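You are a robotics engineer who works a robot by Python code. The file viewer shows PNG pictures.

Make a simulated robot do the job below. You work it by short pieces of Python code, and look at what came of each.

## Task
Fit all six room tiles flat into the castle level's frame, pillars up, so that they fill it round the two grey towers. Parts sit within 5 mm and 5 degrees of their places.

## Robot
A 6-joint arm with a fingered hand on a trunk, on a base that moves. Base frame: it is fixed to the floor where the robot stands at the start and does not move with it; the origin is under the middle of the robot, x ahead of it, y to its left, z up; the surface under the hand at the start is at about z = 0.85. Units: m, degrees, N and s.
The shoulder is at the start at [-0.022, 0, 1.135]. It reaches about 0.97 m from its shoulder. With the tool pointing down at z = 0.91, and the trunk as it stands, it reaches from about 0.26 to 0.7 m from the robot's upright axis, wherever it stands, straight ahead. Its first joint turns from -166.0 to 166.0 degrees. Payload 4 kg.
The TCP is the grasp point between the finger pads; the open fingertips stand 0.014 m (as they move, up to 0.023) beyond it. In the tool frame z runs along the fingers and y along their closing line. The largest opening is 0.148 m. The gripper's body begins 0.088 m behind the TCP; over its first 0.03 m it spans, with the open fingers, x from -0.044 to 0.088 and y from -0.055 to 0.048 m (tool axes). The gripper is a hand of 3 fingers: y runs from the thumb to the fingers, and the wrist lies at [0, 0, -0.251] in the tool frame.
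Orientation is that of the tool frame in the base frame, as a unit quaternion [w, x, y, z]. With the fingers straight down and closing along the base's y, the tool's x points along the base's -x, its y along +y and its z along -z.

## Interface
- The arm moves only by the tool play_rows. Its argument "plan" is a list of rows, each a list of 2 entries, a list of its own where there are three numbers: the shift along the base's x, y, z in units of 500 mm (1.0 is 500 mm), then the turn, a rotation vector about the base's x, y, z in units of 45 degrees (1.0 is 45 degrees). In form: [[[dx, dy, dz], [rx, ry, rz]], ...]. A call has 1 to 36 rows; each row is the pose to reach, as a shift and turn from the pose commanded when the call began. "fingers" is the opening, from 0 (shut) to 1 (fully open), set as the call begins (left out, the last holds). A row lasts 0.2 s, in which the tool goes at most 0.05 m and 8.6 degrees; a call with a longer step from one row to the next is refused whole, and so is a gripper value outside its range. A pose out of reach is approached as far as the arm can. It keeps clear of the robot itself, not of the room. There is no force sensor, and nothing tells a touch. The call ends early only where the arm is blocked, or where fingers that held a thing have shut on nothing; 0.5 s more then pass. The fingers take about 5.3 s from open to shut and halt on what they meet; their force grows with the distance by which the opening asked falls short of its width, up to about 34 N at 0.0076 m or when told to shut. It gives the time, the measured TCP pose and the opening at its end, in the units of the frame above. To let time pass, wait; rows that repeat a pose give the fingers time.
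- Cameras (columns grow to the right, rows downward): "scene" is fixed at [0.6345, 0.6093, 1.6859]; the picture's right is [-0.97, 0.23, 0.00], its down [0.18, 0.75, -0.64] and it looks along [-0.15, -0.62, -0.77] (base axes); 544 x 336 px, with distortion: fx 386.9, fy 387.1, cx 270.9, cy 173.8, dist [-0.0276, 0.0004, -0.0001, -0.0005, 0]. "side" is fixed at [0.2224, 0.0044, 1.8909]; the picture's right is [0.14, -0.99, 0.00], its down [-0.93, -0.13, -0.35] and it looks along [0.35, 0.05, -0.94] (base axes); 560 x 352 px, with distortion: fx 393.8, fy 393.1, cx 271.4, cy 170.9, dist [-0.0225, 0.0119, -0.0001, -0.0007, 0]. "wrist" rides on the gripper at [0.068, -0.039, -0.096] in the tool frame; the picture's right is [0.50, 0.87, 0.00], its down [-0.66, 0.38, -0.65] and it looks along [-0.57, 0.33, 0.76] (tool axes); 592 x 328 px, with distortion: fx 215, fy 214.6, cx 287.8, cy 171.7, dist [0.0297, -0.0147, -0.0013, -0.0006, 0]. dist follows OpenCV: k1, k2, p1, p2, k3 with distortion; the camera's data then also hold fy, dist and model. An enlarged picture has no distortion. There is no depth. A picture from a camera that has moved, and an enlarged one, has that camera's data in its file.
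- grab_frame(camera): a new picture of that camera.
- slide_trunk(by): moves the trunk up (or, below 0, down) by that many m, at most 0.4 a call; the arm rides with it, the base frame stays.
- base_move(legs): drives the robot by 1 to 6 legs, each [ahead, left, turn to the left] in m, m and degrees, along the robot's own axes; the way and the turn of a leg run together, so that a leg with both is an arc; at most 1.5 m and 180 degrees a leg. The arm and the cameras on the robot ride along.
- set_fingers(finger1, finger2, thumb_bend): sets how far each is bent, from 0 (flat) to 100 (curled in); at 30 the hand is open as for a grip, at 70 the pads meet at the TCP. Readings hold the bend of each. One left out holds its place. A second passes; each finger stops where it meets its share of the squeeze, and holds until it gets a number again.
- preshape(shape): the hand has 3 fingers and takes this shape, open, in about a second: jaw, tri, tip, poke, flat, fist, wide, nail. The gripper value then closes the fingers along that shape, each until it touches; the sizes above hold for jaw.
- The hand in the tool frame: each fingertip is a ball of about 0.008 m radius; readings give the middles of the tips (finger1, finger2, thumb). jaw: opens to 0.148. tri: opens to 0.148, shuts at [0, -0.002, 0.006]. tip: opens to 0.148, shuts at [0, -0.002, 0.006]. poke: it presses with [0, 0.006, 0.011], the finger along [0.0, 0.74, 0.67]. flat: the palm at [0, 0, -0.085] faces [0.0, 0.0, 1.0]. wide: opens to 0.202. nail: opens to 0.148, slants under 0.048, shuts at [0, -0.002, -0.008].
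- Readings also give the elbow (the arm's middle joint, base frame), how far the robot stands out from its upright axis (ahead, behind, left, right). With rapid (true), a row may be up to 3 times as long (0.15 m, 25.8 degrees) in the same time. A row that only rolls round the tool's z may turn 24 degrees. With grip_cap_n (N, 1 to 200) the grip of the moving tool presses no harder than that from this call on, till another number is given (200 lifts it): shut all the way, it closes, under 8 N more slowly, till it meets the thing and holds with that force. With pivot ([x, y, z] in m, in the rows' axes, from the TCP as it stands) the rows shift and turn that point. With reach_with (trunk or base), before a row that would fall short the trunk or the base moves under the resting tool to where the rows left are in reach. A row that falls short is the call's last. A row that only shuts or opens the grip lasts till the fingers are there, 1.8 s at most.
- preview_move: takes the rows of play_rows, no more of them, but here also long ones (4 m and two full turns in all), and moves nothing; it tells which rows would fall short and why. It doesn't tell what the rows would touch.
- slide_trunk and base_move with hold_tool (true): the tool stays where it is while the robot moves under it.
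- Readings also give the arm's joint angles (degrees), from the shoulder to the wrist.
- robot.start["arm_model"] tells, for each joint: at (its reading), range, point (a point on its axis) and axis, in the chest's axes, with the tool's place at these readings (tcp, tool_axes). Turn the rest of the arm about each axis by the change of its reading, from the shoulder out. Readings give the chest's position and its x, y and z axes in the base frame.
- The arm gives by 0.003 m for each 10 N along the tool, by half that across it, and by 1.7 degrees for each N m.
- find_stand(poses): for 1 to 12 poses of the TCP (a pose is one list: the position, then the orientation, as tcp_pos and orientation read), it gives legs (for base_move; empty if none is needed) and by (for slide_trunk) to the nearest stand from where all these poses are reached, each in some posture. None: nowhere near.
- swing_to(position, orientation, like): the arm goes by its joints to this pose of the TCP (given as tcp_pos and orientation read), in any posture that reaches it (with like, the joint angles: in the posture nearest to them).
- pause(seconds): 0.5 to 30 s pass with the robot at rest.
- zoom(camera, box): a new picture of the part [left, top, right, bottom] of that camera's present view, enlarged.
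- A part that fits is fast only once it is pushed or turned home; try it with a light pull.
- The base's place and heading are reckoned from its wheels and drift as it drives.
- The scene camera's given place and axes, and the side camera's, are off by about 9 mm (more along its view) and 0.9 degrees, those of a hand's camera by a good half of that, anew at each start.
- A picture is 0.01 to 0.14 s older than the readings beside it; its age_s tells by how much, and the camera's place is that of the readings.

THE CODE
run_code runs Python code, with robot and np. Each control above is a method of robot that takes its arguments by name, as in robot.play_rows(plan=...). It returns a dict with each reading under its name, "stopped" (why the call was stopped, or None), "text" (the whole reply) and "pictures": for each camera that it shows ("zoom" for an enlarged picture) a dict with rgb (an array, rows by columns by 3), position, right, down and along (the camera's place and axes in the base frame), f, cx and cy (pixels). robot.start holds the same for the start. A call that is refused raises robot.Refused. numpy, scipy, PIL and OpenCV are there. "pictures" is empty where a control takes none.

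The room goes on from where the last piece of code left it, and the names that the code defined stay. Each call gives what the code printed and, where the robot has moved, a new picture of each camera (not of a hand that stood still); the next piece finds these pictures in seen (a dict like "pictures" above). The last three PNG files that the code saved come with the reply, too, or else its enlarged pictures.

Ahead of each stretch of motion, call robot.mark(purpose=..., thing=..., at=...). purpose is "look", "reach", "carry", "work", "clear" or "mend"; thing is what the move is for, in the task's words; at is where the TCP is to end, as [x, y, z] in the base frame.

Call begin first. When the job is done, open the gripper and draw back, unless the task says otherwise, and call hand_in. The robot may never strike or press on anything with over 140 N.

Request:
begin()

```text
The code runs in /workdir/runs/start0.
time: 0.0
tcp_pos: [0.3688, -0.2563, 1.0797]
orientation: [0.0, 0.0, 1.0, 0.001]
grip_width: 0.148
shape: jaw
bend: [30.0, 30.0, 30.0]
fingertips: [[0.0706, 0.0407, 0.0054], [-0.0698, 0.0409, 0.0064], [-0.0006, -0.0822, 0.006]]
joint angles: [35.2, 12.3, 0.0, 103.3, 4.8, 58.7, -127.5]
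elbow: [0.1161, -0.0669, 1.4772]
trunk travel left (down, up): [-0.283, 0.033]
robot x, y, heading: [-0.0018, -0.0018, -0.0]
stands out: [0.451, 0.271, 0.353, 0.347]
chest position: [-0.051, 0.0007, 1.1385]
chest axes: [[0.9925, 0.0, -0.1225], [0.0, 1.0, 0.0], [0.1225, 0.0, 0.9925]]
at 0 s; pictures: scene, wrist, side
```

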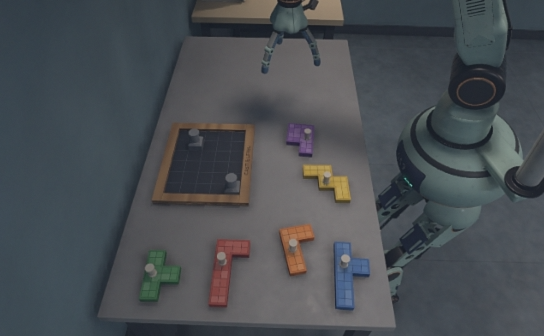

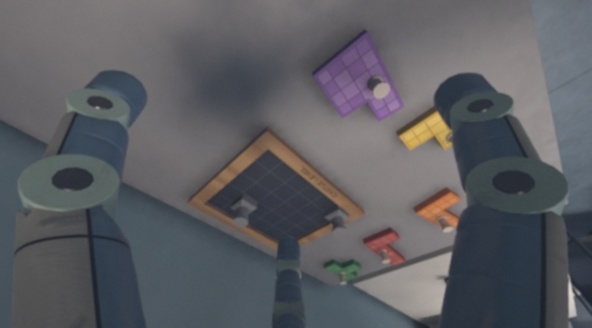

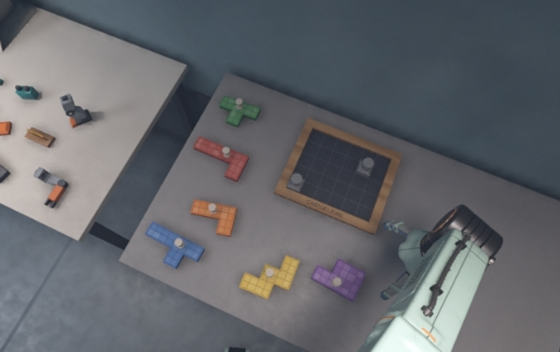

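```python
from PIL import Image
import cv2, json
print(robot.start.keys())
for k,v in robot.start['pictures'].items():
    print(k,{a:b for a,b in v.items() if a!='rgb'})
print(robot.start['arm_model'])
def save(p,n): Image.fromarray(np.asarray(p['rgb']).astype(np.uint8)).save(n)
z1=robot.zoom(camera='scene',box=[120,100,400,320])
z2=robot.zoom(camera='side',box=[130,80,410,310])
for z in (z1,z2):
    print(z['text'])
    p=z['pictures']['zoom'];print({a:b for a,b in p.items() if a!='rgb'},p['rgb'].shape)
```

```text
dict_keys(['stopped', 'text', 'time', 'tcp_pos', 'orientation', 'grip_width', 'shape', 'bend', 'fingertips', 'joint angles', 'elbow', 'trunk travel left (down, up)', 'robot x, y, heading', 'stands out', 'chest position', 'chest axes', 'pictures', 'arm_model'])
scene {'position': array([0.6345, 0.6093, 1.6859]), 'right': array([-0.9725,  0.2331,  0.    ]), 'down': array([ 0.1792,  0.7476, -0.6396]), 'along': array([-0.1491, -0.6219, -0.7687]), 'f': 386.9, 'cx': 270.9, 'cy': 173.8, 'fy': 387.1, 'dist': array([-0.0276,  0.0004, -0.0001, -0.0005,  0.    ]), 'model': 'radial', 'age_s': 0.026}
wrist {'position': array([ 0.3004, -0.2952,  1.1777]), 'right': array([-0.4995,  0.8663, -0.0012]), 'down': array([0.6551, 0.3786, 0.6538]), 'along': array([ 0.5669,  0.3258, -0.7566]), 'f': 215.0, 'cx': 287.8, 'cy': 171.7, 'fy': 214.6, 'dist': array([ 0.0297, -0.0147, -0.0013, -0.0006,  0.    ]), 'model': 'radial', 'age_s': 0.045}
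side {'position': array([0.2224, 0.0044, 1.8909]), 'right': array([ 0.1426, -0.9898,  0.    ]), 'down': array([-0.9271, -0.1336, -0.3502]), 'along': array([ 0.3467,  0.0499, -0.9367]), 'f': 393.8, 'cx': 271.4, 'cy': 170.9, 'fy': 393.1, 'dist': array([-0.0225,  0.0119, -0.0001, -0.0007,  0.    ]), 'model': 'radial', 'age_s': 0.026}
{'at': [35.24, 12.26, 0.0, 103.33, 4.76, 58.73, -127.51], 'range': [[-164.0, 164.0], [-84.0, 118.0], [0.0, 0.0], [2.0, 147.0], [-164.0, 164.0], [-115.0, 115.0], [-172.0, 172.0]], 'point': [[0.03, 0.0, -0.1675], [0.03, 0.0, 0.0], [0.0495, -0.0138, 0.1098], [0.1253, -0.0673, 0.3578], [0.2201, -0.1343, 0.3443], [0.3932, -0.2566, 0.2428], [0.4018, -0.2566, 0.1733]], 'axis': [[0.0, 0.0, -1.0], [0.577, 0.8167, 0.0], [0.0, 0.0, 0.0], [0.577, 0.8167, 0.0], [0.7366, -0.5204, -0.4319], [0.6043, 0.7932, 0.0748], [0.1228, 0.0, -0.9924]], 'slides': [False, False, False, False, False, False, False], 'tcp': [0.424, -0.2566, -0.006], 'tool_axes': [[-0.9924, 0.0, -0.1228], [0.0, 1.0, 0.0], [0.1228, 0.0, -0.9924]]}
1.50 times; it has an f, cx and cy of its own
{'position': array([0.6345, 0.6093, 1.6859]), 'right': array([-0.9725,  0.2331,  0.    ]), 'down': array([ 0.1792,  0.7476, -0.6396]), 'along': array([-0.1491, -0.6219, -0.7687]), 'f': 581.4, 'cx': 288.4, 'cy': 111.3, 'age_s': 0.026} (333, 544, 3)
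1.51 times; it has an f, cx and cy of its own
{'position': array([0.2224, 0.0044, 1.8909]), 'right': array([ 0.1426, -0.9898,  0.    ]), 'down': array([-0.9271, -0.1336, -0.3502]), 'along': array([ 0.3467,  0.0499, -0.9367]), 'f': 595.4, 'cx': 281.9, 'cy': 138.1, 'age_s': 0.026} (350, 560, 3)
at 0 s; pictures: 002_zoom.png, 003_zoom.png
```

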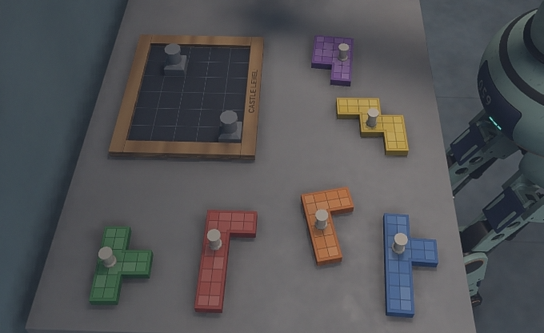

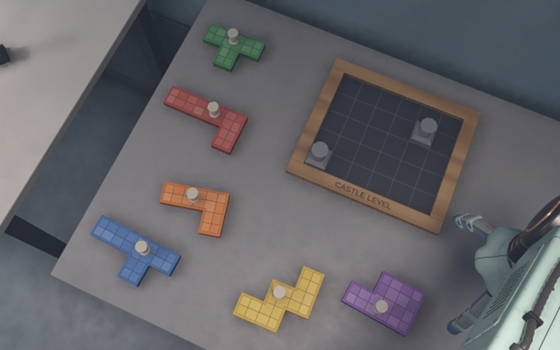

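```python
Z={}
cent={'scene':{'frame':(205,163,75),'green':(160,274,46),'red':(228,271,58),'orange':(297,248,46),'blue':(350,274,58),'yellow':(327,182,46),'purple':(300,138,46)},
'side':{'frame':(338,175,100),'green':(239,110,47),'red':(222,159,47),'orange':(214,217,47),'blue':(174,245,47),'yellow':(269,276,47),'purple':(338,279,47)}}
for cam in cent:
    for n,(u,v,r) in cent[cam].items():
        asp=336/544 if cam=='scene' else 352/560
        z=robot.zoom(camera=cam,box=[u-r,int(v-r*asp),u+r,int(v+r*asp)])
        Z[cam,n]=z['pictures']['zoom']
        print(cam,n,Z[cam,n]['f'],Z[cam,n]['rgb'].shape)
def mont(ims,cols,name,s=1):
    h=max(i.shape[0] for i in ims);w=max(i.shape[1] for i in ims)
    rows=(len(ims)+cols-1)//cols
    M=np.zeros((rows*h,cols*w,3),np.uint8)
    for k,i in enumerate(ims): M[(k//cols)*h:(k//cols)*h+i.shape[0],(k%cols)*w:(k%cols)*w+i.shape[1]]=i
    if s!=1: M=cv2.resize(M,None,fx=s,fy=s,interpolation=cv2.INTER_CUBIC)
    Image.fromarray(M).save(name)
names=['green','red','orange','blue','yellow','purple']
mont([Z['scene',n]['rgb'] for n in names],3,'a.png')
mont([Z['side',n]['rgb'] for n in names],3,'b.png')
mont([Z[c,'frame']['rgb'] for c in cent],2,'c.png',1.6)
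```

```text
scene frame 1380.3 (333, 544, 3)
scene green 2227.4 (333, 544, 3)
scene red 1799.6 (333, 544, 3)
scene orange 2247.4 (333, 544, 3)
scene blue 1791.0 (333, 544, 3)
scene yellow 2254.2 (333, 544, 3)
scene purple 2257.6 (333, 544, 3)
side frame 1095.3 (350, 560, 3)
side green 2328.5 (350, 560, 3)
side red 2328.5 (350, 560, 3)
side orange 2328.5 (350, 560, 3)
side blue 2318.6 (350, 560, 3)
side yellow 2318.6 (350, 560, 3)
side purple 2308.9 (350, 560, 3)
at 0 s; pictures: a.png, b.png, c.png
```

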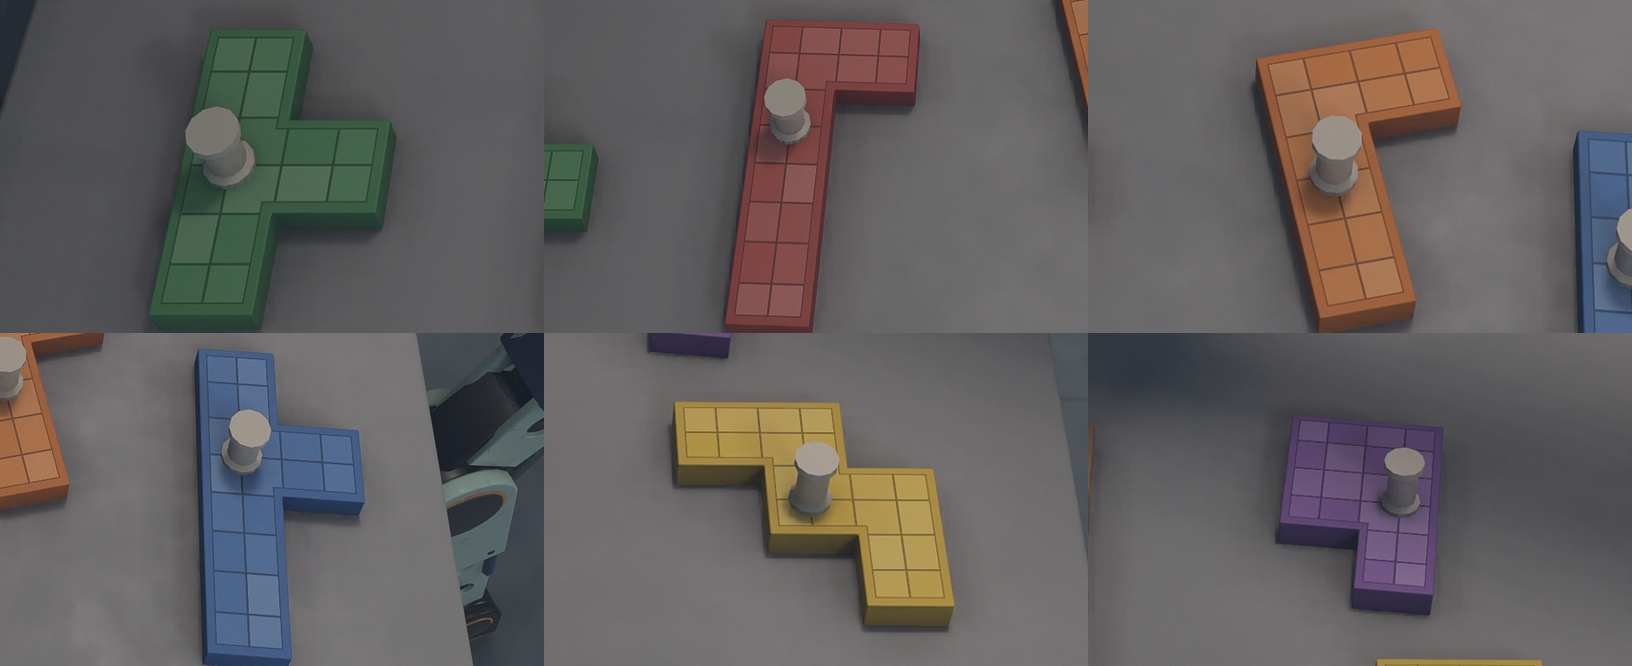

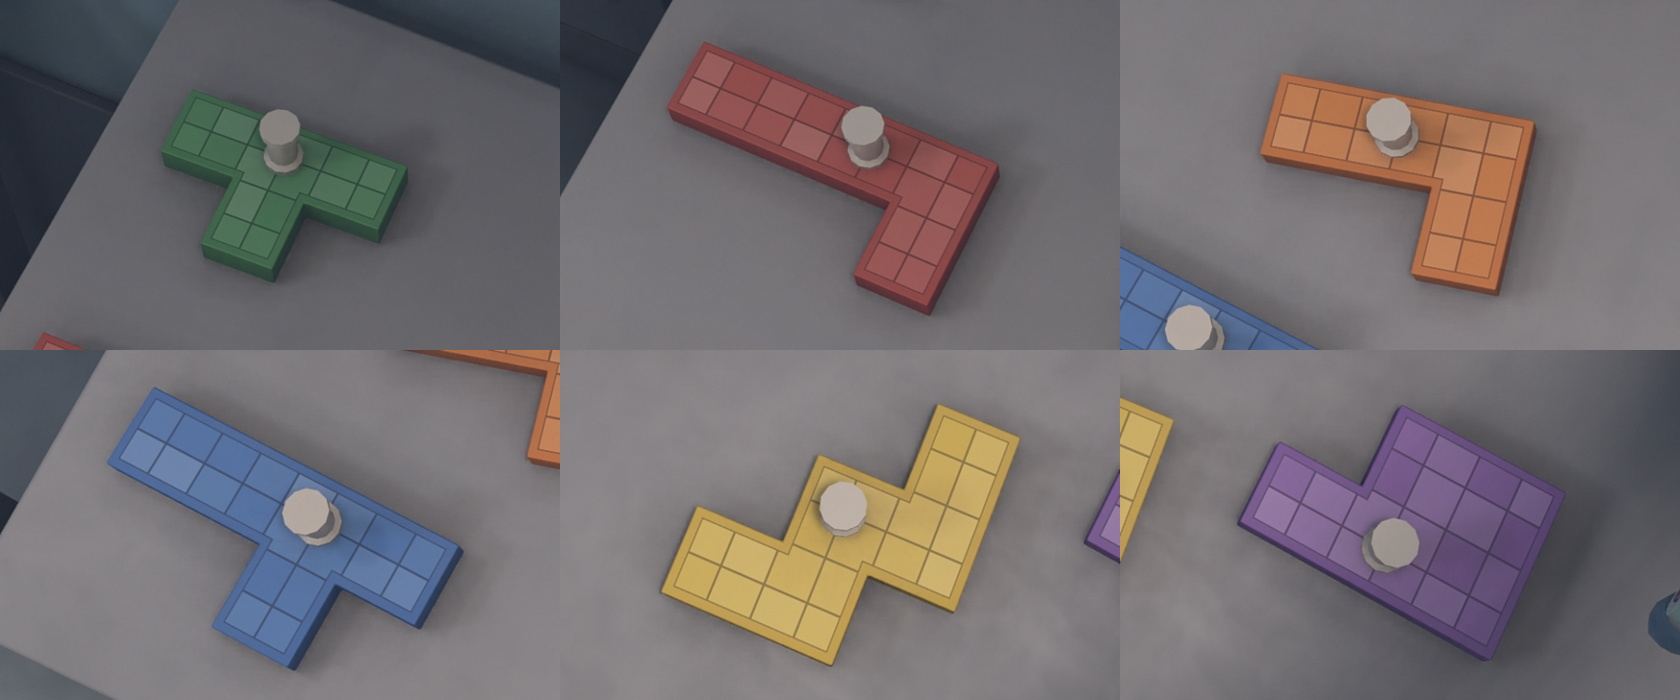

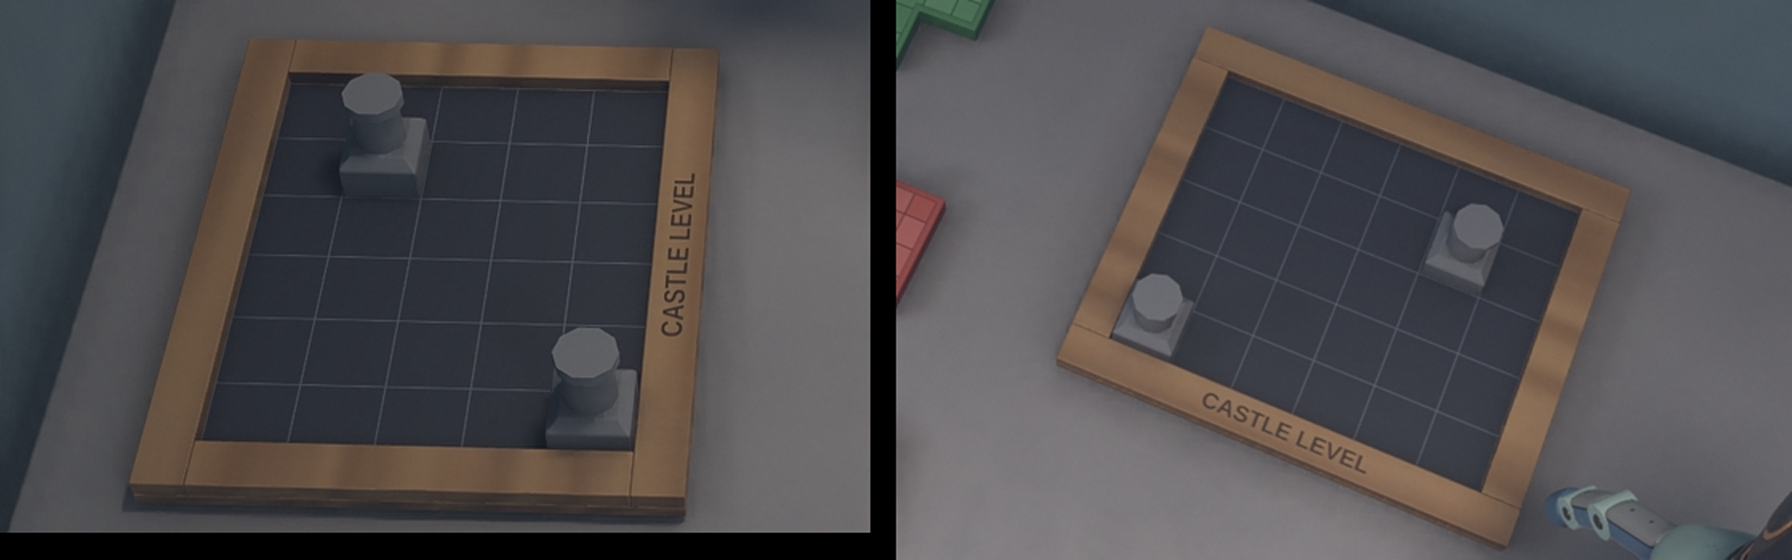

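```python
cells={'green':[(0,-1),(0,0),(0,1),(-1,0)],'red':[(0,-1),(0,0),(0,1),(0,2),(-1,-1)],'orange':[(0,-1),(0,0),(0,1),(-1,-1)],
'blue':[(0,-1),(0,0),(0,1),(0,2),(-1,0)],'yellow':[(1,-1),(0,-1),(0,0),(-1,0),(-1,1)],'purple':[(1,-1),(0,-1),(1,0),(0,0),(0,1)]}
towers=[(3,1),(0,5)]
free={(i,j) for i in range(5) for j in range(6)}-set(towers)
def rotc(c,k):
    for _ in range(k): c=(-c[1],c[0])
    return c
sols=[]
def solve(free,left,cur):
    if not left: sols.append(dict(cur));return
    t=min(free)
    for n in left:
        for k in range(4):
            cs=[rotc(c,k) for c in cells[n]]
            m=min(cs);o=(t[0]-m[0],t[1]-m[1])
            S={(c[0]+o[0],c[1]+o[1]) for c in cs}
            if S<=free: solve(free-S,[x for x in left if x!=n],cur+[(n,(o,k,S))])
solve(free,names,[])
for s in sols:
    print({n:s[n][:2] for n in s})
    for j in range(6): print(' '.join(next((n[0].upper() if s[n][0]==(i,j) else n[0] for n in s if (i,j) in s[n][2]),'#') for i in range(4,-1,-1)))
def ray(p,uv):
    d=p['along']+p['right']*(uv[0]-p['cx'])/p['f']+p['down']*(uv[1]-p['cy'])/p['f']
    return np.array(p['position']),d/np.linalg.norm(d)
def tri(rs):
    A=sum(np.eye(3)-np.outer(d,d) for o,d in rs);b=sum((np.eye(3)-np.outer(d,d))@o for o,d in rs)
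    X=np.linalg.solve(A,b);return X,[np.linalg.norm(np.cross(X-o,d)) for o,d in rs]
pt={'scene':{'green':(213,131),'red':(785-544,98),'orange':(1336-1088,137),'blue':(250,429-333),'yellow':(817-544,459-333),'purple':(1404-1088,462-333)},
'side':{'green':(280,128),'red':(863-560,125),'orange':(1389-1120,119),'blue':(306,511-350),'yellow':(843-560,505-350),'purple':(1395-1120,543-350)}}
for n in names: print(n,tri([ray(Z[c,n],pt[c][n]) for c in pt]))
fc={'scene':[(249,39),(719,50),(685,497),(130,484),(290,71),(669,80),(633,451),(196,440),(373,94),(586,353)],
'side':[(1631,189),(1509,543),(1057,358),(1208,27),(1582,208),(1483,489),(1110,337),(1228,70),(1478,226),(1157,297)]}
for a,b in zip(fc['scene'],fc['side']):
    print(tri([ray(Z['scene','frame'],np.array(a)/1.6),ray(Z['side','frame'],np.array(b)/1.6-[560,0])]))
```

```text
{'yellow': ((1, 1), 3), 'orange': ((0, 3), 2), 'blue': ((2, 0), 3), 'purple': ((2, 3), 1), 'red': ((3, 5), 1), 'green': ((4, 2), 0)}
b b B b y
g # b Y y
G g y y o
g p P p O
r p p o o
r R r r #
green (array([0.79718091, 0.17733668, 0.89860393]), [np.float64(0.008802570595029697), np.float64(0.0088025705950296)])
red (array([0.63971148, 0.18609577, 0.89972241]), [np.float64(0.008144258569078817), np.float64(0.00814425856907884)])
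orange (array([0.47428315, 0.19105182, 0.90144251]), [np.float64(0.008017719287306926), np.float64(0.008017719287306978)])
blue (array([0.37131183, 0.25735398, 0.90151038]), [np.float64(0.00727228382746067), np.float64(0.007272283827460628)])
yellow (array([0.33242751, 0.01911047, 0.90434375]), [np.float64(0.008626389565144296), np.float64(0.008626389565144261)])
purple (array([ 0.33456695, -0.14716678,  0.90534951]), [np.float64(0.009921911715563161), np.float64(0.00992191171556315)])
(array([ 0.71337943, -0.30482768,  0.87465419]), [np.float64(0.012278204607542448), np.float64(0.012278204607542878)])
(array([ 0.47307531, -0.23873317,  0.87695137]), [np.float64(0.009728766647395451), np.float64(0.00972876664739539)])
(array([0.54795541, 0.03887901, 0.87315509]), [np.float64(0.009110692001975645), np.float64(0.009110692001975831)])
(array([ 0.78949667, -0.02674605,  0.87113963]), [np.float64(0.01025631449506506), np.float64(0.010256314495065144)])
(array([ 0.6945957 , -0.27402186,  0.87607026]), [np.float64(0.011661250502729073), np.float64(0.01166125050272917)])
(array([ 0.50324591, -0.22186697,  0.87728713]), [np.float64(0.009917102972445689), np.float64(0.009917102972445893)])
(array([0.56592879, 0.00870257, 0.87369565]), [np.float64(0.009272395220973787), np.float64(0.009272395220973806)])
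(array([ 0.75869745, -0.04305946,  0.87358146]), [np.float64(0.010195584924111564), np.float64(0.010195584924111462)])
(array([ 0.65316487, -0.20068656,  0.9198432 ]), [np.float64(0.010764139707851348), np.float64(0.010764139707851476)])
(array([ 0.57975052, -0.01579891,  0.91895258]), [np.float64(0.009392052780633873), np.float64(0.009392052780633566)])
at 0 s; pictures: none, as the robot has not moved
```

```python
def zm(cam,u,v,r):
    W,H={'scene':(544,336),'side':(560,352),'wrist':(592,328)}[cam]
    rv=r*H/W
    u=min(max(u,r),W-r);v=min(max(v,rv),H-rv)
    z=robot.zoom(camera=cam,box=[int(round(u-r)),int(round(v-rv)),int(round(u+r)),int(round(v+rv))])
    p=z['pictures']['zoom'];p['cam']=cam
    return p
for k in Z: Z[k]['cam']=k[0]
for n,(u,v,r) in {'frame':(278,190,115),'purple':(358,76,90),'yellow':(430,130,60),'orange':(438,210,50),'red':(385,247,50),'green':(343,270,50)}.items():
    Z['wrist',n]=zm('wrist',u,v,r)
    print({a:b for a,b in Z['wrist',n].items() if a!='rgb'},Z['wrist',n]['rgb'].shape)
mont([Z['wrist',n]['rgb'] for n in ['frame','purple','yellow','orange','red','green']],3,'a.png')
H1=zm('scene',290,40,62);H2=zm('side',410,260,75)
mont([H1['rgb'],H2['rgb']],2,'b.png',1.6)
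r=robot.grab_frame(camera='wrist');print(r.keys(),r['text'])
mont([r['pictures']['wrist']['rgb']],1,'c.png',2.5)
```

```text
{'position': array([ 0.3004, -0.2952,  1.1777]), 'right': array([-0.4995,  0.8663, -0.0012]), 'down': array([0.6551, 0.3786, 0.6538]), 'along': array([ 0.5669,  0.3258, -0.7566]), 'f': 551.5, 'cx': 320.3, 'cy': 117.1, 'age_s': 0.045, 'cam': 'wrist'} (328, 592, 3)
{'position': array([ 0.3004, -0.2952,  1.1777]), 'right': array([-0.4995,  0.8663, -0.0012]), 'down': array([0.6551, 0.3786, 0.6538]), 'along': array([ 0.5669,  0.3258, -0.7566]), 'f': 712.7, 'cx': 66.0, 'cy': 477.5, 'age_s': 0.045, 'cam': 'wrist'} (328, 592, 3)
{'position': array([ 0.3004, -0.2952,  1.1777]), 'right': array([-0.4995,  0.8663, -0.0012]), 'down': array([0.6551, 0.3786, 0.6538]), 'along': array([ 0.5669,  0.3258, -0.7566]), 'f': 1071.5, 'cx': -404.8, 'cy': 369.8, 'age_s': 0.045, 'cam': 'wrist'} (328, 592, 3)
{'position': array([ 0.3004, -0.2952,  1.1777]), 'right': array([-0.4995,  0.8663, -0.0012]), 'down': array([0.6551, 0.3786, 0.6538]), 'along': array([ 0.5669,  0.3258, -0.7566]), 'f': 1264.0, 'cx': -578.1, 'cy': -60.6, 'age_s': 0.045, 'cam': 'wrist'} (328, 592, 3)
{'position': array([ 0.3004, -0.2952,  1.1777]), 'right': array([-0.4995,  0.8663, -0.0012]), 'down': array([0.6551, 0.3786, 0.6538]), 'along': array([ 0.5669,  0.3258, -0.7566]), 'f': 1262.0, 'cx': -270.1, 'cy': -276.6, 'age_s': 0.045, 'cam': 'wrist'} (328, 592, 3)
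{'position': array([ 0.3004, -0.2952,  1.1777]), 'right': array([-0.4995,  0.8663, -0.0012]), 'down': array([0.6551, 0.3786, 0.6538]), 'along': array([ 0.5669,  0.3258, -0.7566]), 'f': 1266.0, 'cx': -27.1, 'cy': -412.5, 'age_s': 0.045, 'cam': 'wrist'} (328, 592, 3)
dict_keys(['stopped', 'text', 'taken', 'pictures']) taken
at 0 s; pictures: a.png, b.png, c.png
```

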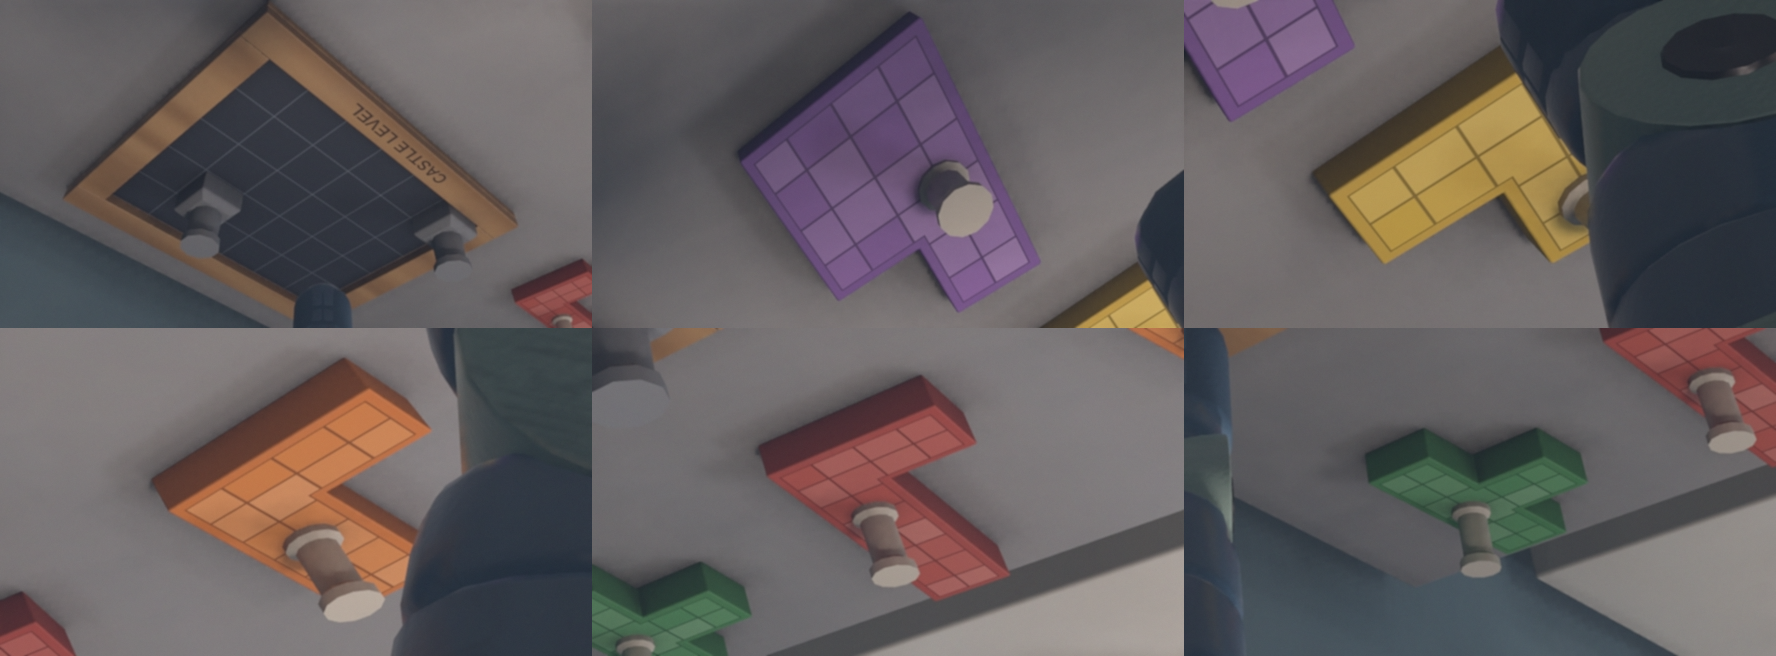

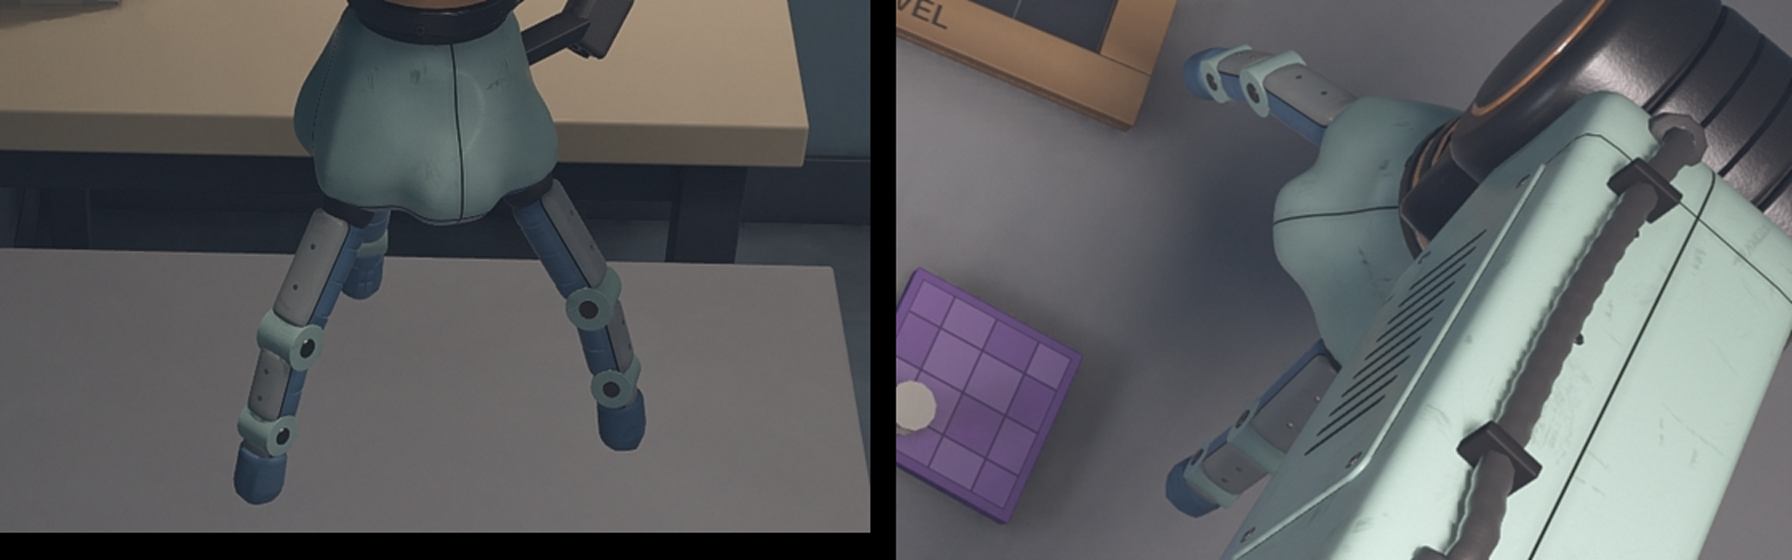

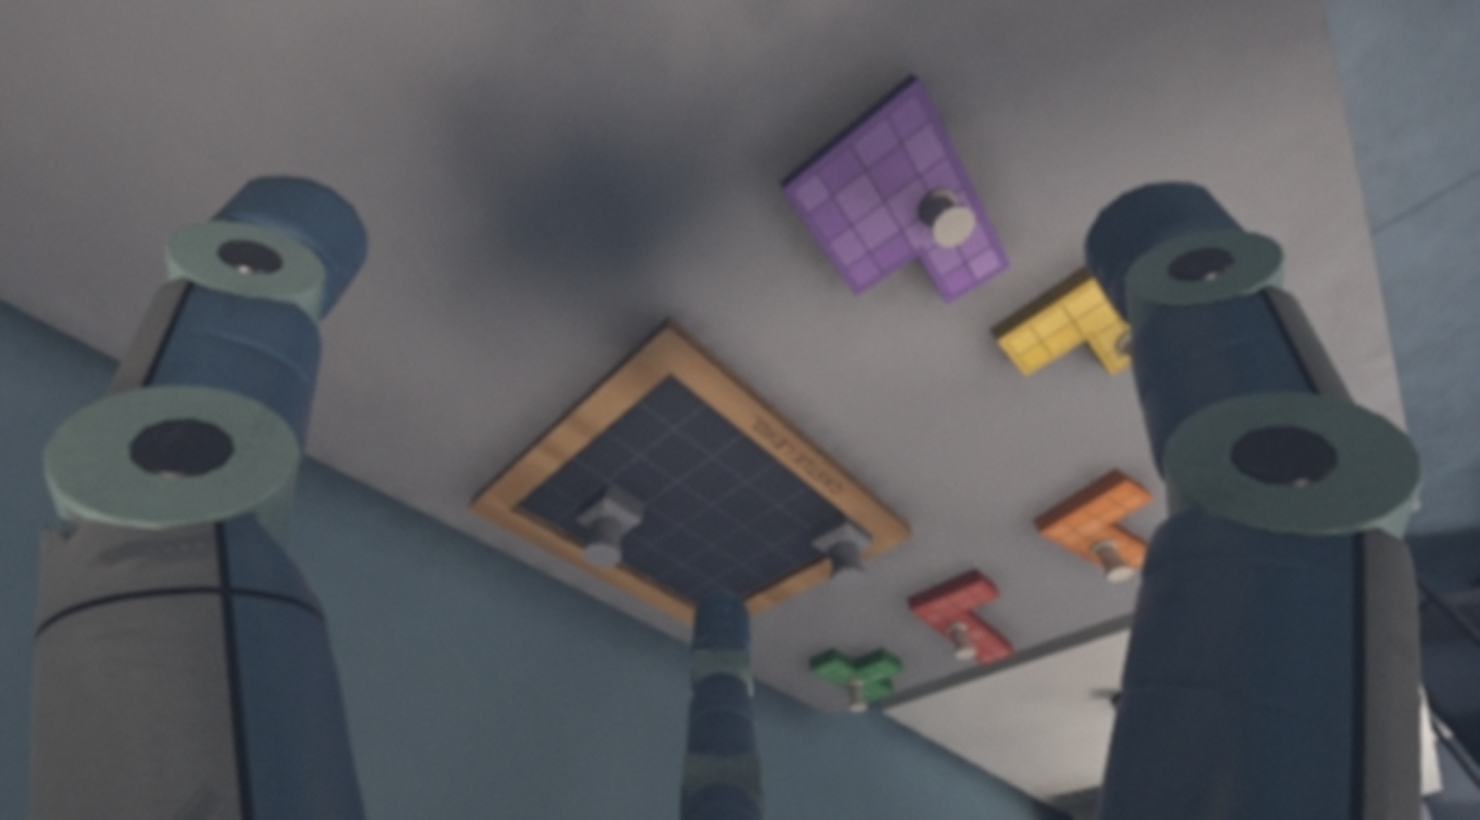

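```python
from scipy.spatial.transform import Rotation as Rot
from scipy.optimize import least_squares
from scipy import ndimage as ndi
def Q(q): return Rot.from_quat([q[1],q[2],q[3],q[0]])
def Rz(a): c,s=np.cos(a),np.sin(a);return np.array([[c,-s,0],[s,c,0],[0,0,1]])
D=np.pi/180
PAR={};PRI={}
def addp(k,v,s,mean=None):
    PAR[k]=np.atleast_1d(np.array(v,float));PRI[k]=(PAR[k].copy() if mean is None else np.array(mean,float),np.ones_like(PAR[k])*s)
addp('scene',[0]*6,[.005,.005,.008,.55*D,.55*D,.55*D]);addp('side',[0]*6,[.005,.005,.008,.55*D,.55*D,.55*D]);addp('wrist',[0]*6,[.003,.003,.004,.33*D,.33*D,.33*D])
for c in ['scene','side','wrist']: addp('f_'+c,[0,0,0],[0.003,0.001,0.001])
addp('zt',.865,.02);addp('p',.04,.003);addp('g',.001,.002);addp('hp',.035,.02);addp('th',.014,.01);addp('rim',.004,.003)
addp('zf',.856,.03);addp('zr',.87,.03);addp('mi',.001,.01);addp('mo',.025,.02);addp('ztow',.915,.03)
y0=-15*D
for n,xy,a in [('green',(.797,.177),y0),('red',(.64,.186),y0),('orange',(.474,.191),y0+12*D),('blue',(.371,.257),y0-5*D),('yellow',(.332,.019),y0),('purple',(.334,-.147),y0-8*D),('frame',(.503,-.222),y0)]: addp(n,[*xy,a],[1,1,10])
def campose(p,P=None):
    P=P or PAR
    R=np.array([p['right'],p['down'],p['along']]).T;o=np.array(p['position'])
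    e=P[p['cam']]
    if p.get('view') in P: e=e+P[p['view']]
    return o+R@e[:3],R@cv2.Rodrigues(e[3:])[0]
def proj(p,X,P=None):
    P=P or PAR
    o,R=campose(p,P);c=(np.atleast_2d(X)-o)@R;k=P['f_'+p['cam']]
    return (c[:,:2]/c[:,2:]*(1+k[0])+k[1:])*p['f']+[p['cx'],p['cy']]
def cray(p,uv):
    o,R=campose(p);k=PAR['f_'+p['cam']]
    xy=((np.array(uv)-[p['cx'],p['cy']])/p['f']-k[1:])/(1+k[0]);d=R@[*xy,1];return o,d/np.linalg.norm(d)
def onz(p,uv,z):
    o,d=cray(p,uv);return o+d*(z-o[2])/d[2]
# a model point: (cell x, cell y, sx, sy), kind
def world(obj,kind,L,P=None):
    P=P or PAR
    L=np.atleast_2d(np.array(L,float))
    if obj is None: return L[:,:3]
    m,z={'top':(-P['g'],0),'grid':(0,0),'rim':(-P['rim'],0),'bot':(-P['g'],-P['th']),'pil':(0,P['hp']),'floor':(0,P['zf']),'in':(P['mi'],P['zr']),'out':(P['mo'],P['zr']),'tow':(0,P['ztow'])}[kind]
    X=np.zeros((len(L),3));X[:,:2]=L[:,:2]*P['p']+L[:,2:4]*m;X[:,2]=z
    q=P[obj]
    if len(q)==6: return X@(cv2.Rodrigues(np.array([q[4],q[5],0.]))[0]@Rz(q[2])).T+[q[0],q[1],q[3]]
    return X@Rz(q[2]).T+[q[0],q[1],0 if obj.startswith('frame') else P['zt'][0]]
OBS=[]
def ob(p,obj,kind,L,uv,s,nrm=None,tag='hand'): OBS.append(dict(p=p,obj=obj,kind=kind,L=np.atleast_2d(np.array(L,float)),uv=np.atleast_2d(np.array(uv,float)),s=s,n=nrm,tag=tag))
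def ores(o,P=None):
    d=proj(o['p'],world(o['obj'],o['kind'],o['L'],P),P)-o['uv']
    return d.ravel() if o['n'] is None else (d*o['n']).sum(1)
SD={}
def fit(keys=None,obs=None):
    keys=keys or list(PAR);obs=OBS if obs is None else obs
    sz=np.cumsum([0]+[len(PAR[k]) for k in keys])
    def un(x):
        P=dict(PAR);P.update({k:x[sz[i]:sz[i+1]] for i,k in enumerate(keys)});return P
    def f(x):
        P=un(x);r=np.concatenate([ores(o,P)/o['s'] for o in obs])
        r=np.sign(r)*np.sqrt(np.log1p(r*r))
        return np.concatenate([r]+[(P[k]-PRI[k][0])/PRI[k][1] for k in keys])
    s=least_squares(f,np.concatenate([PAR[k] for k in keys]),x_scale=1e-3,max_nfev=60,ftol=1e-6)
    PAR.update(un(s.x));sd=np.sqrt(np.diag(np.linalg.inv(s.jac.T@s.jac)))
    SD.update({k:sd[sz[i]:sz[i+1]] for i,k in enumerate(keys)});return s.cost
def show(keys=None):
    for k in keys or PAR: print(k,np.round(PAR[k],4),'+-',np.round(SD.get(k,0),4))
np.set_printoptions(suppress=True,linewidth=200,precision=4)
for c in pt:
    for n in names: ob(Z[c,n],n,'pil',[0,0,0,0],pt[c][n],1.5,tag='pil')
for n,uv in {'purple':(965-592,209),'orange':(354,604-328),'red':(895-592,573-328),'green':(1481-1184,568-328)}.items(): ob(Z['wrist',n],n,'pil',[0,0,0,0],uv,1.5,tag='pil')
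FL=[('out',[5,0,1,-1]),('out',[0,0,-1,-1]),('out',[0,6,-1,1]),('out',[5,6,1,1]),('in',[5,0,1,-1]),('in',[0,0,-1,-1]),('in',[0,6,-1,1]),('in',[5,6,1,1]),('tow',[3.5,1.5,0,0]),('tow',[.5,5.5,0,0])]
wf=[(66,197),(267,11),(517,226),None,(106,199),(269,60),None,None,(200,245),(453,270)]
for (k,L),a,b,w in zip(FL,fc['scene'],fc['side'],wf):
    tg='pil' if k=='tow' else 'hand'
    ob(Z['scene','frame'],'frame',k,L,np.array(a)/1.6,1.5,tag=tg);ob(Z['side','frame'],'frame',k,L,np.array(b)/1.6-[560,0],1.5,tag=tg)
    if w: ob(Z['wrist','frame'],'frame',k,L,w,1.5,tag=tg)
TC={'green':([[.5,-1.5,1,-1],[.5,1.5,1,1],[-1.5,.5,-1,1]],[(211,30),(151,316),(379,215)],[(407,168),(192,90),(201,242)]),
'red':([[.5,-1.5,1,-1],[.5,2.5,1,1],[-1.5,-1.5,-1,-1]],[(766-544,20),(726-544,324),(920-544,25)],[(998-560,163),(703-560,42),(929-560,307)]),
'orange':([[.5,-1.5,1,-1],[.5,1.5,1,1],[-1.5,-1.5,-1,-1]],[(1256-1088,59),(1319-1088,319),(1438-1088,29)],[(1535-1120,122),(1281-1120,74),(1497-1120,290)]),
'blue':([[.5,-1.5,1,-1],[.5,2.5,1,1],[-1.5,.5,-1,1]],[(198,349-333),(206,653-333),(364,502-333)],[(459,545-350),(153,387-350),(212,626-350)]),
'yellow':([[1.5,-1.5,1,-1],[-1.5,1.5,-1,1],[-1.5,-.5,-1,-1]],[(675-544,402-333),(953-544,606-333),(933-544,469-333)],[(1019-560,437-350),(661-560,591-350),(831-560,665-350)]),
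'purple':([[1.5,-1.5,1,-1],[-.5,-1.5,-1,-1],[-.5,1.5,-1,1]],[(1293-1088,417-333),(1443-1088,428-333),(1433-1088,595-333)],[(1566-1120,493-350),(1493-1120,658-350),(1241-1120,521-350)])}
for n,(L,a,b) in TC.items(): ob(Z['scene',n],n,'top',L,a,1.5);ob(Z['side',n],n,'top',L,b,1.5)
ob(Z['wrist','purple'],'purple','top',TC['purple'][0],[(743-592,163),(921-592,19),(1040-592,263)],1.5)
ob(Z['wrist','yellow'],'yellow','top',[[1.5,-1.5,1,-1],[1.5,-.5,1,1]],[(1331-1184,195),(1385-1184,264)],1.5)
def tips(r): return np.array(r['tcp_pos'])+Q(r['orientation']).apply(np.array(r['fingertips']))
T0=tips(robot.start);print(T0)
ob(H1,None,None,T0,np.array([(622,429),(259,481),(362,278)])/1.6,3,tag='tip')
ob(H2,None,None,T0[:2],np.array([(1190,492),(1208,72)])/1.6-[560,0],4,tag='tip')
for o in OBS:o['s']*=20
fit()
for o in OBS:o['s']/=20
print(fit());show()
for o in OBS: print(o['p']['cam'],o['obj'],o['kind'],ores(o).round(1))
```

```text
[[ 0.2982 -0.2156  1.0744]
 [ 0.4386 -0.2154  1.0734]
 [ 0.3694 -0.3385  1.0735]]
22.839558952264348
scene [ 0.0016  0.0001  0.0027 -0.0076  0.0087  0.0051] +- [0.0034 0.0027 0.0058 0.0022 0.0029 0.0032]
side [-0.0024 -0.0002 -0.0017  0.0054  0.005   0.0009] +- [0.0032 0.0031 0.0048 0.0028 0.0033 0.0034]
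wrist [-0.0014 -0.0022  0.0074  0.0044 -0.0019 -0.0066] +- [0.0017 0.002  0.0017 0.0026 0.0031 0.003 ]
f_scene [ 0.0003  0.     -0.    ] +- [0.0028 0.001  0.001 ]
f_side [-0.0002  0.      0.    ] +- [0.0028 0.001  0.001 ]
f_wrist [ 0.0016 -0.0001  0.0001] +- [0.0028 0.001  0.001 ]
zt [0.8675] +- [0.0025]
p [0.04] +- [0.0003]
g [0.0008] +- [0.0002]
hp [0.0304] +- [0.0005]
th [0.014] +- [0.01]
rim [0.004] +- [0.003]
zf [0.856] +- [0.03]
zr [0.8696] +- [0.0026]
mi [0.0001] +- [0.0005]
mo [0.0249] +- [0.0005]
ztow [0.9147] +- [0.0024]
green [ 0.7967  0.1787 -0.2395] +- [0.0031 0.003  0.0069]
red [ 0.6394  0.1882 -0.2733] +- [0.0024 0.0028 0.0054]
orange [ 0.4741  0.1944 -0.0513] +- [0.002  0.0026 0.0057]
blue [ 0.3717  0.2613 -0.3226] +- [0.0021 0.0029 0.0053]
yellow [ 0.3309  0.0224 -0.2489] +- [0.0015 0.0019 0.0052]
purple [ 0.3321 -0.1452 -0.3583] +- [0.0012 0.0017 0.0049]
frame [ 0.5007 -0.221  -0.2702] +- [0.0015 0.0019 0.0039]
scene green pil [0.1 0.9]
scene red pil [-0.  -0.1]
scene orange pil [0.7 0.8]
scene blue pil [-0.7 -0.1]
scene yellow pil [0.2 0.5]
scene purple pil [ 0.6 -0.2]
side green pil [-0.4 -0.5]
side red pil [-0.2  0.6]
side orange pil [-0.3  0.5]
side blue pil [-0.2  0.1]
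side yellow pil [-0.4  0.3]
side purple pil [ 0.3 -1. ]
wrist purple pil [0.7 2.3]
wrist orange pil [-0.8  0.4]
wrist red pil [0.4 1.3]
wrist green pil [ 0.5 -1.3]
scene frame out [0.8 0.3]
side frame out [ 0.3 -0.4]
wrist frame out [-2.1  1. ]
scene frame out [-0.5 -0.6]
side frame out [-0.2  1.4]
wrist frame out [0.3 0.5]
scene frame out [-0.5 -0.5]
side frame out [ 0.3 -0.4]
wrist frame out [ 1.  -0.4]
scene frame out [ 0.1 -0.4]
side frame out [-0.  -0.5]
scene frame in [-1.   1.2]
side frame in [ 0.2 -0.7]
wrist frame in [ 0.5 -0.5]
scene frame in [-0.3  0.5]
side frame in [-0.6  1.2]
wrist frame in [ 1.  -1.4]
scene frame in [ 0.2 -0.5]
side frame in [0.3 0.4]
scene frame in [0.1 0.2]
side frame in [0.8 0.3]
scene frame tow [-0.6  0.3]
side frame tow [ 0.5 -0.4]
wrist frame tow [0.2 0. ]
scene frame tow [-0.1  0.1]
side frame tow [ 0.4 -0. ]
wrist frame tow [ 0.4 -0.2]
scene green top [ 1.   0.4 -0.6 -0.6 -2.6 -2.3]
side green top [ 0.5 -1.5 -0.   0.2 -0.2  1.6]
scene red top [ 0.1  0.1 -0.1  0.1 -1.8 -0.8]
side red top [ 0.5  0.6  0.4  0.5 -1.2 -1.9]
scene orange top [ 0.7 -0.2  0.6 -1.1 -0.7 -0.5]
side orange top [-0.4 -0.4  1.4 -0.3 -1.6 -0.4]
scene blue top [-0.2  0.1  0.8 -0.1 -0.   0.7]
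side blue top [-0.1  0.1  0.8  0.1 -0.1  0.1]
scene yellow top [-0.2  0.9  1.4  0.7  0.   0.5]
side yellow top [ 1.1  0.2 -0.1  0.3  0.1 -0.2]
scene purple top [ 0.1 -1.8 -0.1 -0.6 -0.4 -0.5]
side purple top [ 0.1 -1.1 -1.6  1.3 -0.5 -0.2]
wrist purple top [-1.3 -0.2 -0.2 -0.1  0.8 -0.3]
wrist yellow top [-0.9  0.  -0.8 -0.6]
scene None None [-0.6  0.8  4.4  2.6 -1.1  3.4]
side None None [ 4.  -1.4  1.1  7.9]
at 0 s; pictures: none, as the robot has not moved
```

```python
def tile_feats(n):
    S=set(cells[n]);F=[]  # kind, L, direction, type
    for (i,j) in S:
        for d in [(1,0),(0,1)]:
            nn=(d[1],d[0])
            for t in (-.22,.22):
                if (i,j)!=(0,0): F.append(('grid',[i+d[0]*t,j+d[1]*t,0,0],d,'dark'))
                for s in (-1,1):
                    L=[i+d[0]*t+s*nn[0]*.5,j+d[1]*t+s*nn[1]*.5]
                    if (i+s*nn[0],j+s*nn[1]) in S:
                        if s>0: F.append(('grid',L+[0,0],d,'dark'))
                    else:
                        F.append(('top',L+[s*nn[0],s*nn[1]],d,'edge'));F.append(('rim',L+[s*nn[0],s*nn[1]],d,'dark'))
    return F
def frame_feats():
    F=[]
    for t in (.3,.7):
        for i in range(1,5):
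            for j in range(6):
                if (i,j) not in towers and (i-1,j) not in towers: F.append(('floor',[i,j+t,0,0],(0,1),'bright'))
        for j in range(1,6):
            for i in range(5):
                if (i,j) not in towers and (i,j-1) not in towers: F.append(('floor',[i+t,j,0,0],(1,0),'bright'))
        for k in ('in','out'):
            for j in range(6): F+= [(k,[0,j+t,-1,0],(0,1),'edge'),(k,[5,j+t,1,0],(0,1),'edge')]
            for i in range(5): F+= [(k,[i+t,0,0,-1],(1,0),'edge'),(k,[i+t,6,0,1],(1,0),'edge')]
    return F
HUE={'green':132,'red':0,'orange':22,'blue':216,'yellow':45,'purple':275,'frame':28}
def hueok(rgb,n):
    h,s,v=cv2.cvtColor(np.float32(rgb).reshape(1,1,3)/255,cv2.COLOR_RGB2HSV)[0,0]
    return abs((h-HUE[n]+180)%360-180)<(22 if n in('green','purple') else 11) and s>.22
def measure(p,obj,rng=4,kinds=None,sig=.5,tag='auto',skip=None):
    n=obj.split('_')[0];F=frame_feats() if n=='frame' else tile_feats(n)
    im=p['rgb'].astype(np.float32);H,W=im.shape[:2];out={}
    o,R=campose(p)
    for kind,L,d,ty in F:
        if kinds and kind not in kinds: continue
        L=np.array(L,float);dl=np.array([*d,0,0])*.12
        X=world(obj,kind,[L,L-dl,L+dl,L-np.array([L[2],L[3],0,0])*.04])
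        if ((X-o)@R[:,2]).min()<.02: continue
        if skip and skip(o,X[0],obj): continue
        c,a,b,ins=proj(p,X)
        if min(a[0],b[0],a[1],b[1])<rng+5 or max(a[0],b[0])>W-rng-6 or max(a[1],b[1])>H-rng-6: continue
        t=(b-a)/np.linalg.norm(b-a);nr=np.array([-t[1],t[0]])
        scale=p['f']/((X[0]-o)@R[:,2])/1000
        sg=max(.8,.22*scale)
        ss=np.arange(-rng-4*sg,rng+4*sg+.01,.25);G=a+(b-a)*np.linspace(0,1,12)[:,None,None]+ss[None,:,None]*nr
        A=cv2.remap(im,G[...,0].astype(np.float32),G[...,1].astype(np.float32),cv2.INTER_CUBIC,borderMode=cv2.BORDER_REPLICATE)
        def resp(pr):
            if ty=='edge': return np.linalg.norm(ndi.gaussian_filter1d(pr,3.2,axis=0,order=1),axis=1)*4
            g=pr.mean(1);return ndi.gaussian_filter1d(g-g.mean(),sg*4,order=2)*(sg*4)**2*(1 if ty=='dark' else -1)
        ok=np.where(abs(ss)<=rng)[0]
        r=resp(A.mean(0));k=ok[np.argmax(r[ok])]
        k1=ok[np.argmax(resp(A[:6].mean(0))[ok])];k2=ok[np.argmax(resp(A[6:].mean(0))[ok])]
        if k in(ok[0],ok[-1]) or abs(k1-k2)>5 or r[k]<(4 if ty=='edge' else 1.5): continue
        if kind=='floor':
            if A.mean()>100: continue
        elif not hueok(im[int(np.clip(round(ins[1]),0,H-1)),int(np.clip(round(ins[0]),0,W-1))],n): continue
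        s=ss[k]+.25*.5*(r[k-1]-r[k+1])/(r[k-1]-2*r[k]+r[k+1])
        out.setdefault(kind,[]).append((L,c+s*nr,nr))
    return [dict(p=p,obj=obj,kind=k,L=np.array([x[0] for x in v]),uv=np.array([x[1] for x in v]),n=np.array([x[2] for x in v]),s=sig*(1 if k in('grid','floor') else 2),tag=tag) for k,v in out.items()]
def draw(p,obs,s=2):
    im=cv2.resize(p['rgb'].astype(np.uint8),None,fx=s,fy=s,interpolation=cv2.INTER_CUBIC)
    for o in obs:
        if o['p'] is p and o['n'] is not None:
            for uv,r in zip(o['uv'],ores(o)): cv2.circle(im,tuple(int(round(x)) for x in (uv+.5)*s-.5),2,(0,255,0) if abs(r)<1 else (255,0,0),-1)
    return im
print(tri([cray(Z['scene','frame'],np.array([493,259])/1.6),cray(Z['side','frame'],np.array([1335,299])/1.6-[560,0])]))
PAR['zf'][0]=.860
for it in range(2):
    OBS=[o for o in OBS if o['tag'] in('pil','tip')]
    for (c,n),p in Z.items(): OBS+=measure(p,n,rng=4-it*1.5)
    print(fit())
show()
for o in OBS:
    if o['tag']=='auto': r=ores(o);print(o['p']['cam'],o['obj'],o['kind'],len(r),np.median(abs(r)).round(2),end=' | ')
mont([draw(Z[k],OBS,1.5) for k in [('scene','frame'),('side','frame'),('wrist','frame'),('wrist','purple'),('scene','yellow'),('side','yellow')]],2,'a.png')
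sol=sols[0]
def dest(n): return world('frame','floor',[sol[n][0][0]+.5,sol[n][0][1]+.5,0,0])[0]
qd=[0,0,1,0]
for n in names: print(n,PAR[n],dest(n),(PAR['frame'][2]+sol[n][1]*np.pi/2-PAR[n][2])/D)
allp={n:[[*PAR[n][:2],.89,*qd],[*dest(n)[:2],.9,*qd]] for n in names}
allp={n:[[float(x) for x in p] for p in v] for n,v in allp.items()}
print(robot.find_stand(poses=sum(allp.values(),[]))['text'])
for n in names: print(n,robot.find_stand(poses=allp[n])['text'])
```

```text
(array([ 0.6099, -0.1243,  0.8656]), [np.float64(0.0011919396532078142), np.float64(0.0011919396532075156)])
119.01431116172972
113.03170537849464
scene [ 0.0004  0.0011  0.0026 -0.0064  0.0119  0.0029] +- [0.0031 0.002  0.0055 0.001  0.0023 0.0026]
side [-0.0022 -0.002  -0.0001  0.0032  0.0049 -0.0007] +- [0.002  0.0019 0.0046 0.0012 0.0016 0.0031]
wrist [-0.0008 -0.0032  0.0074  0.0029  0.0008 -0.0068] +- [0.0015 0.0018 0.0014 0.001  0.0023 0.0025]
f_scene [0.003  0.0011 0.0003] +- [0.0019 0.0008 0.0009]
f_side [-0.0011 -0.0003 -0.0004] +- [0.0026 0.0009 0.0009]
f_wrist [ 0.0057  0.0004 -0.0005] +- [0.0018 0.0008 0.0009]
zt [0.8693] +- [0.0024]
p [0.0399] +- [0.0002]
g [0.0008] +- [0.]
hp [0.0291] +- [0.0003]
th [0.014] +- [0.01]
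rim [0.0048] +- [0.]
zf [0.8623] +- [0.0024]
zr [0.8705] +- [0.0024]
mi [0.0002] +- [0.0003]
mo [0.0249] +- [0.0002]
ztow [0.915] +- [0.0023]
green [ 0.7949  0.1785 -0.2406] +- [0.0029 0.0028 0.0036]
red [ 0.6379  0.1878 -0.2756] +- [0.0023 0.0026 0.0034]
orange [ 0.473   0.1939 -0.0484] +- [0.0018 0.0024 0.0035]
blue [ 0.3705  0.2604 -0.3221] +- [0.0019 0.0027 0.0035]
yellow [ 0.3302  0.0216 -0.2482] +- [0.0013 0.0017 0.0035]
purple [ 0.3316 -0.1454 -0.3582] +- [0.0011 0.0015 0.0034]
frame [ 0.4997 -0.2202 -0.2705] +- [0.0013 0.0016 0.0034]
scene frame floor 83 0.17 | scene frame in 4 0.13 | scene frame out 41 0.2 | scene green grid 17 0.07 | scene green top 18 0.76 | scene green rim 19 0.1 | scene red grid 23 0.05 | scene red top 22 0.49 | scene red rim 24 0.11 | scene orange grid 17 0.03 | scene orange top 20 0.15 | scene orange rim 20 0.05 | scene blue grid 23 0.09 | scene blue top 24 0.11 | scene blue rim 24 0.04 | scene yellow top 24 0.38 | scene yellow rim 24 0.11 | scene yellow grid 22 0.07 | scene purple grid 24 0.12 | scene purple top 20 0.68 | scene purple rim 20 0.1 | side frame floor 85 0.14 | side frame in 3 0.1 | side frame out 44 0.17 | side green grid 18 0.08 | side green top 19 0.34 | side green rim 19 0.1 | side red grid 24 0.07 | side red top 23 0.52 | side red rim 23 0.09 | side orange grid 18 0.05 | side orange top 20 0.48 | side orange rim 19 0.06 | side blue grid 24 0.09 | side blue top 22 0.21 | side blue rim 24 0.06 | side yellow top 24 0.29 | side yellow rim 24 0.14 | side yellow grid 24 0.13 | side purple grid 26 0.13 | side purple top 20 0.52 | side purple rim 20 0.13 | wrist frame floor 83 0.08 | wrist frame in 11 0.11 | wrist frame out 40 0.19 | wrist purple grid 25 0.12 | wrist purple top 20 0.44 | wrist purple rim 20 0.11 | wrist yellow top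 10 0.72 | wrist yellow rim 10 0.19 | wrist yellow grid 9 0.17 | wrist orange grid 16 0.19 | wrist orange top 16 0.91 | wrist orange rim 15 0.23 | wrist red grid 22 0.21 | wrist red top 21 1.14 | wrist red rim 21 0.14 | wrist green grid 17 0.22 | wrist green top 19 0.96 | wrist green rim 18 0.17 | green [ 0.7949  0.1785 -0.2406] [ 0.6995 -0.172   0.8623] -1.7116767829849204
red [ 0.6379  0.1878 -0.2756] [ 0.693  -0.0459  0.8623] 90.29535393780681
orange [ 0.473   0.1939 -0.0484] [ 0.5562 -0.0909  0.8623] 167.27576719422922
blue [ 0.3705  0.2604 -0.3221] [ 0.6012 -0.2276  0.8623] 272.9576388295173
yellow [ 0.3302  0.0216 -0.2482] [ 0.5734 -0.1785  0.8623] 268.7219345411123
purple [ 0.3316 -0.1454 -0.3582] [ 0.6332 -0.1122  0.8623] 95.0284231917542
legs: None
by: None
green legs: [[0.3, 0.0, 0.0], [0.0, 0.0, 15.0]]
by: -0.2
red legs: [[0.15, 0.0, 0.0]]
by: -0.1
orange legs: []
by: 0.0
blue legs: [[0.075, 0.0, 0.0]]
by: 0.0
yellow legs: [[0.075, 0.075, 0.0]]
by: 0.0
purple legs: [[0.075, 0.0, 0.0]]
by: 0.0
at 0 s; pictures: scene, wrist, side, a.png
```

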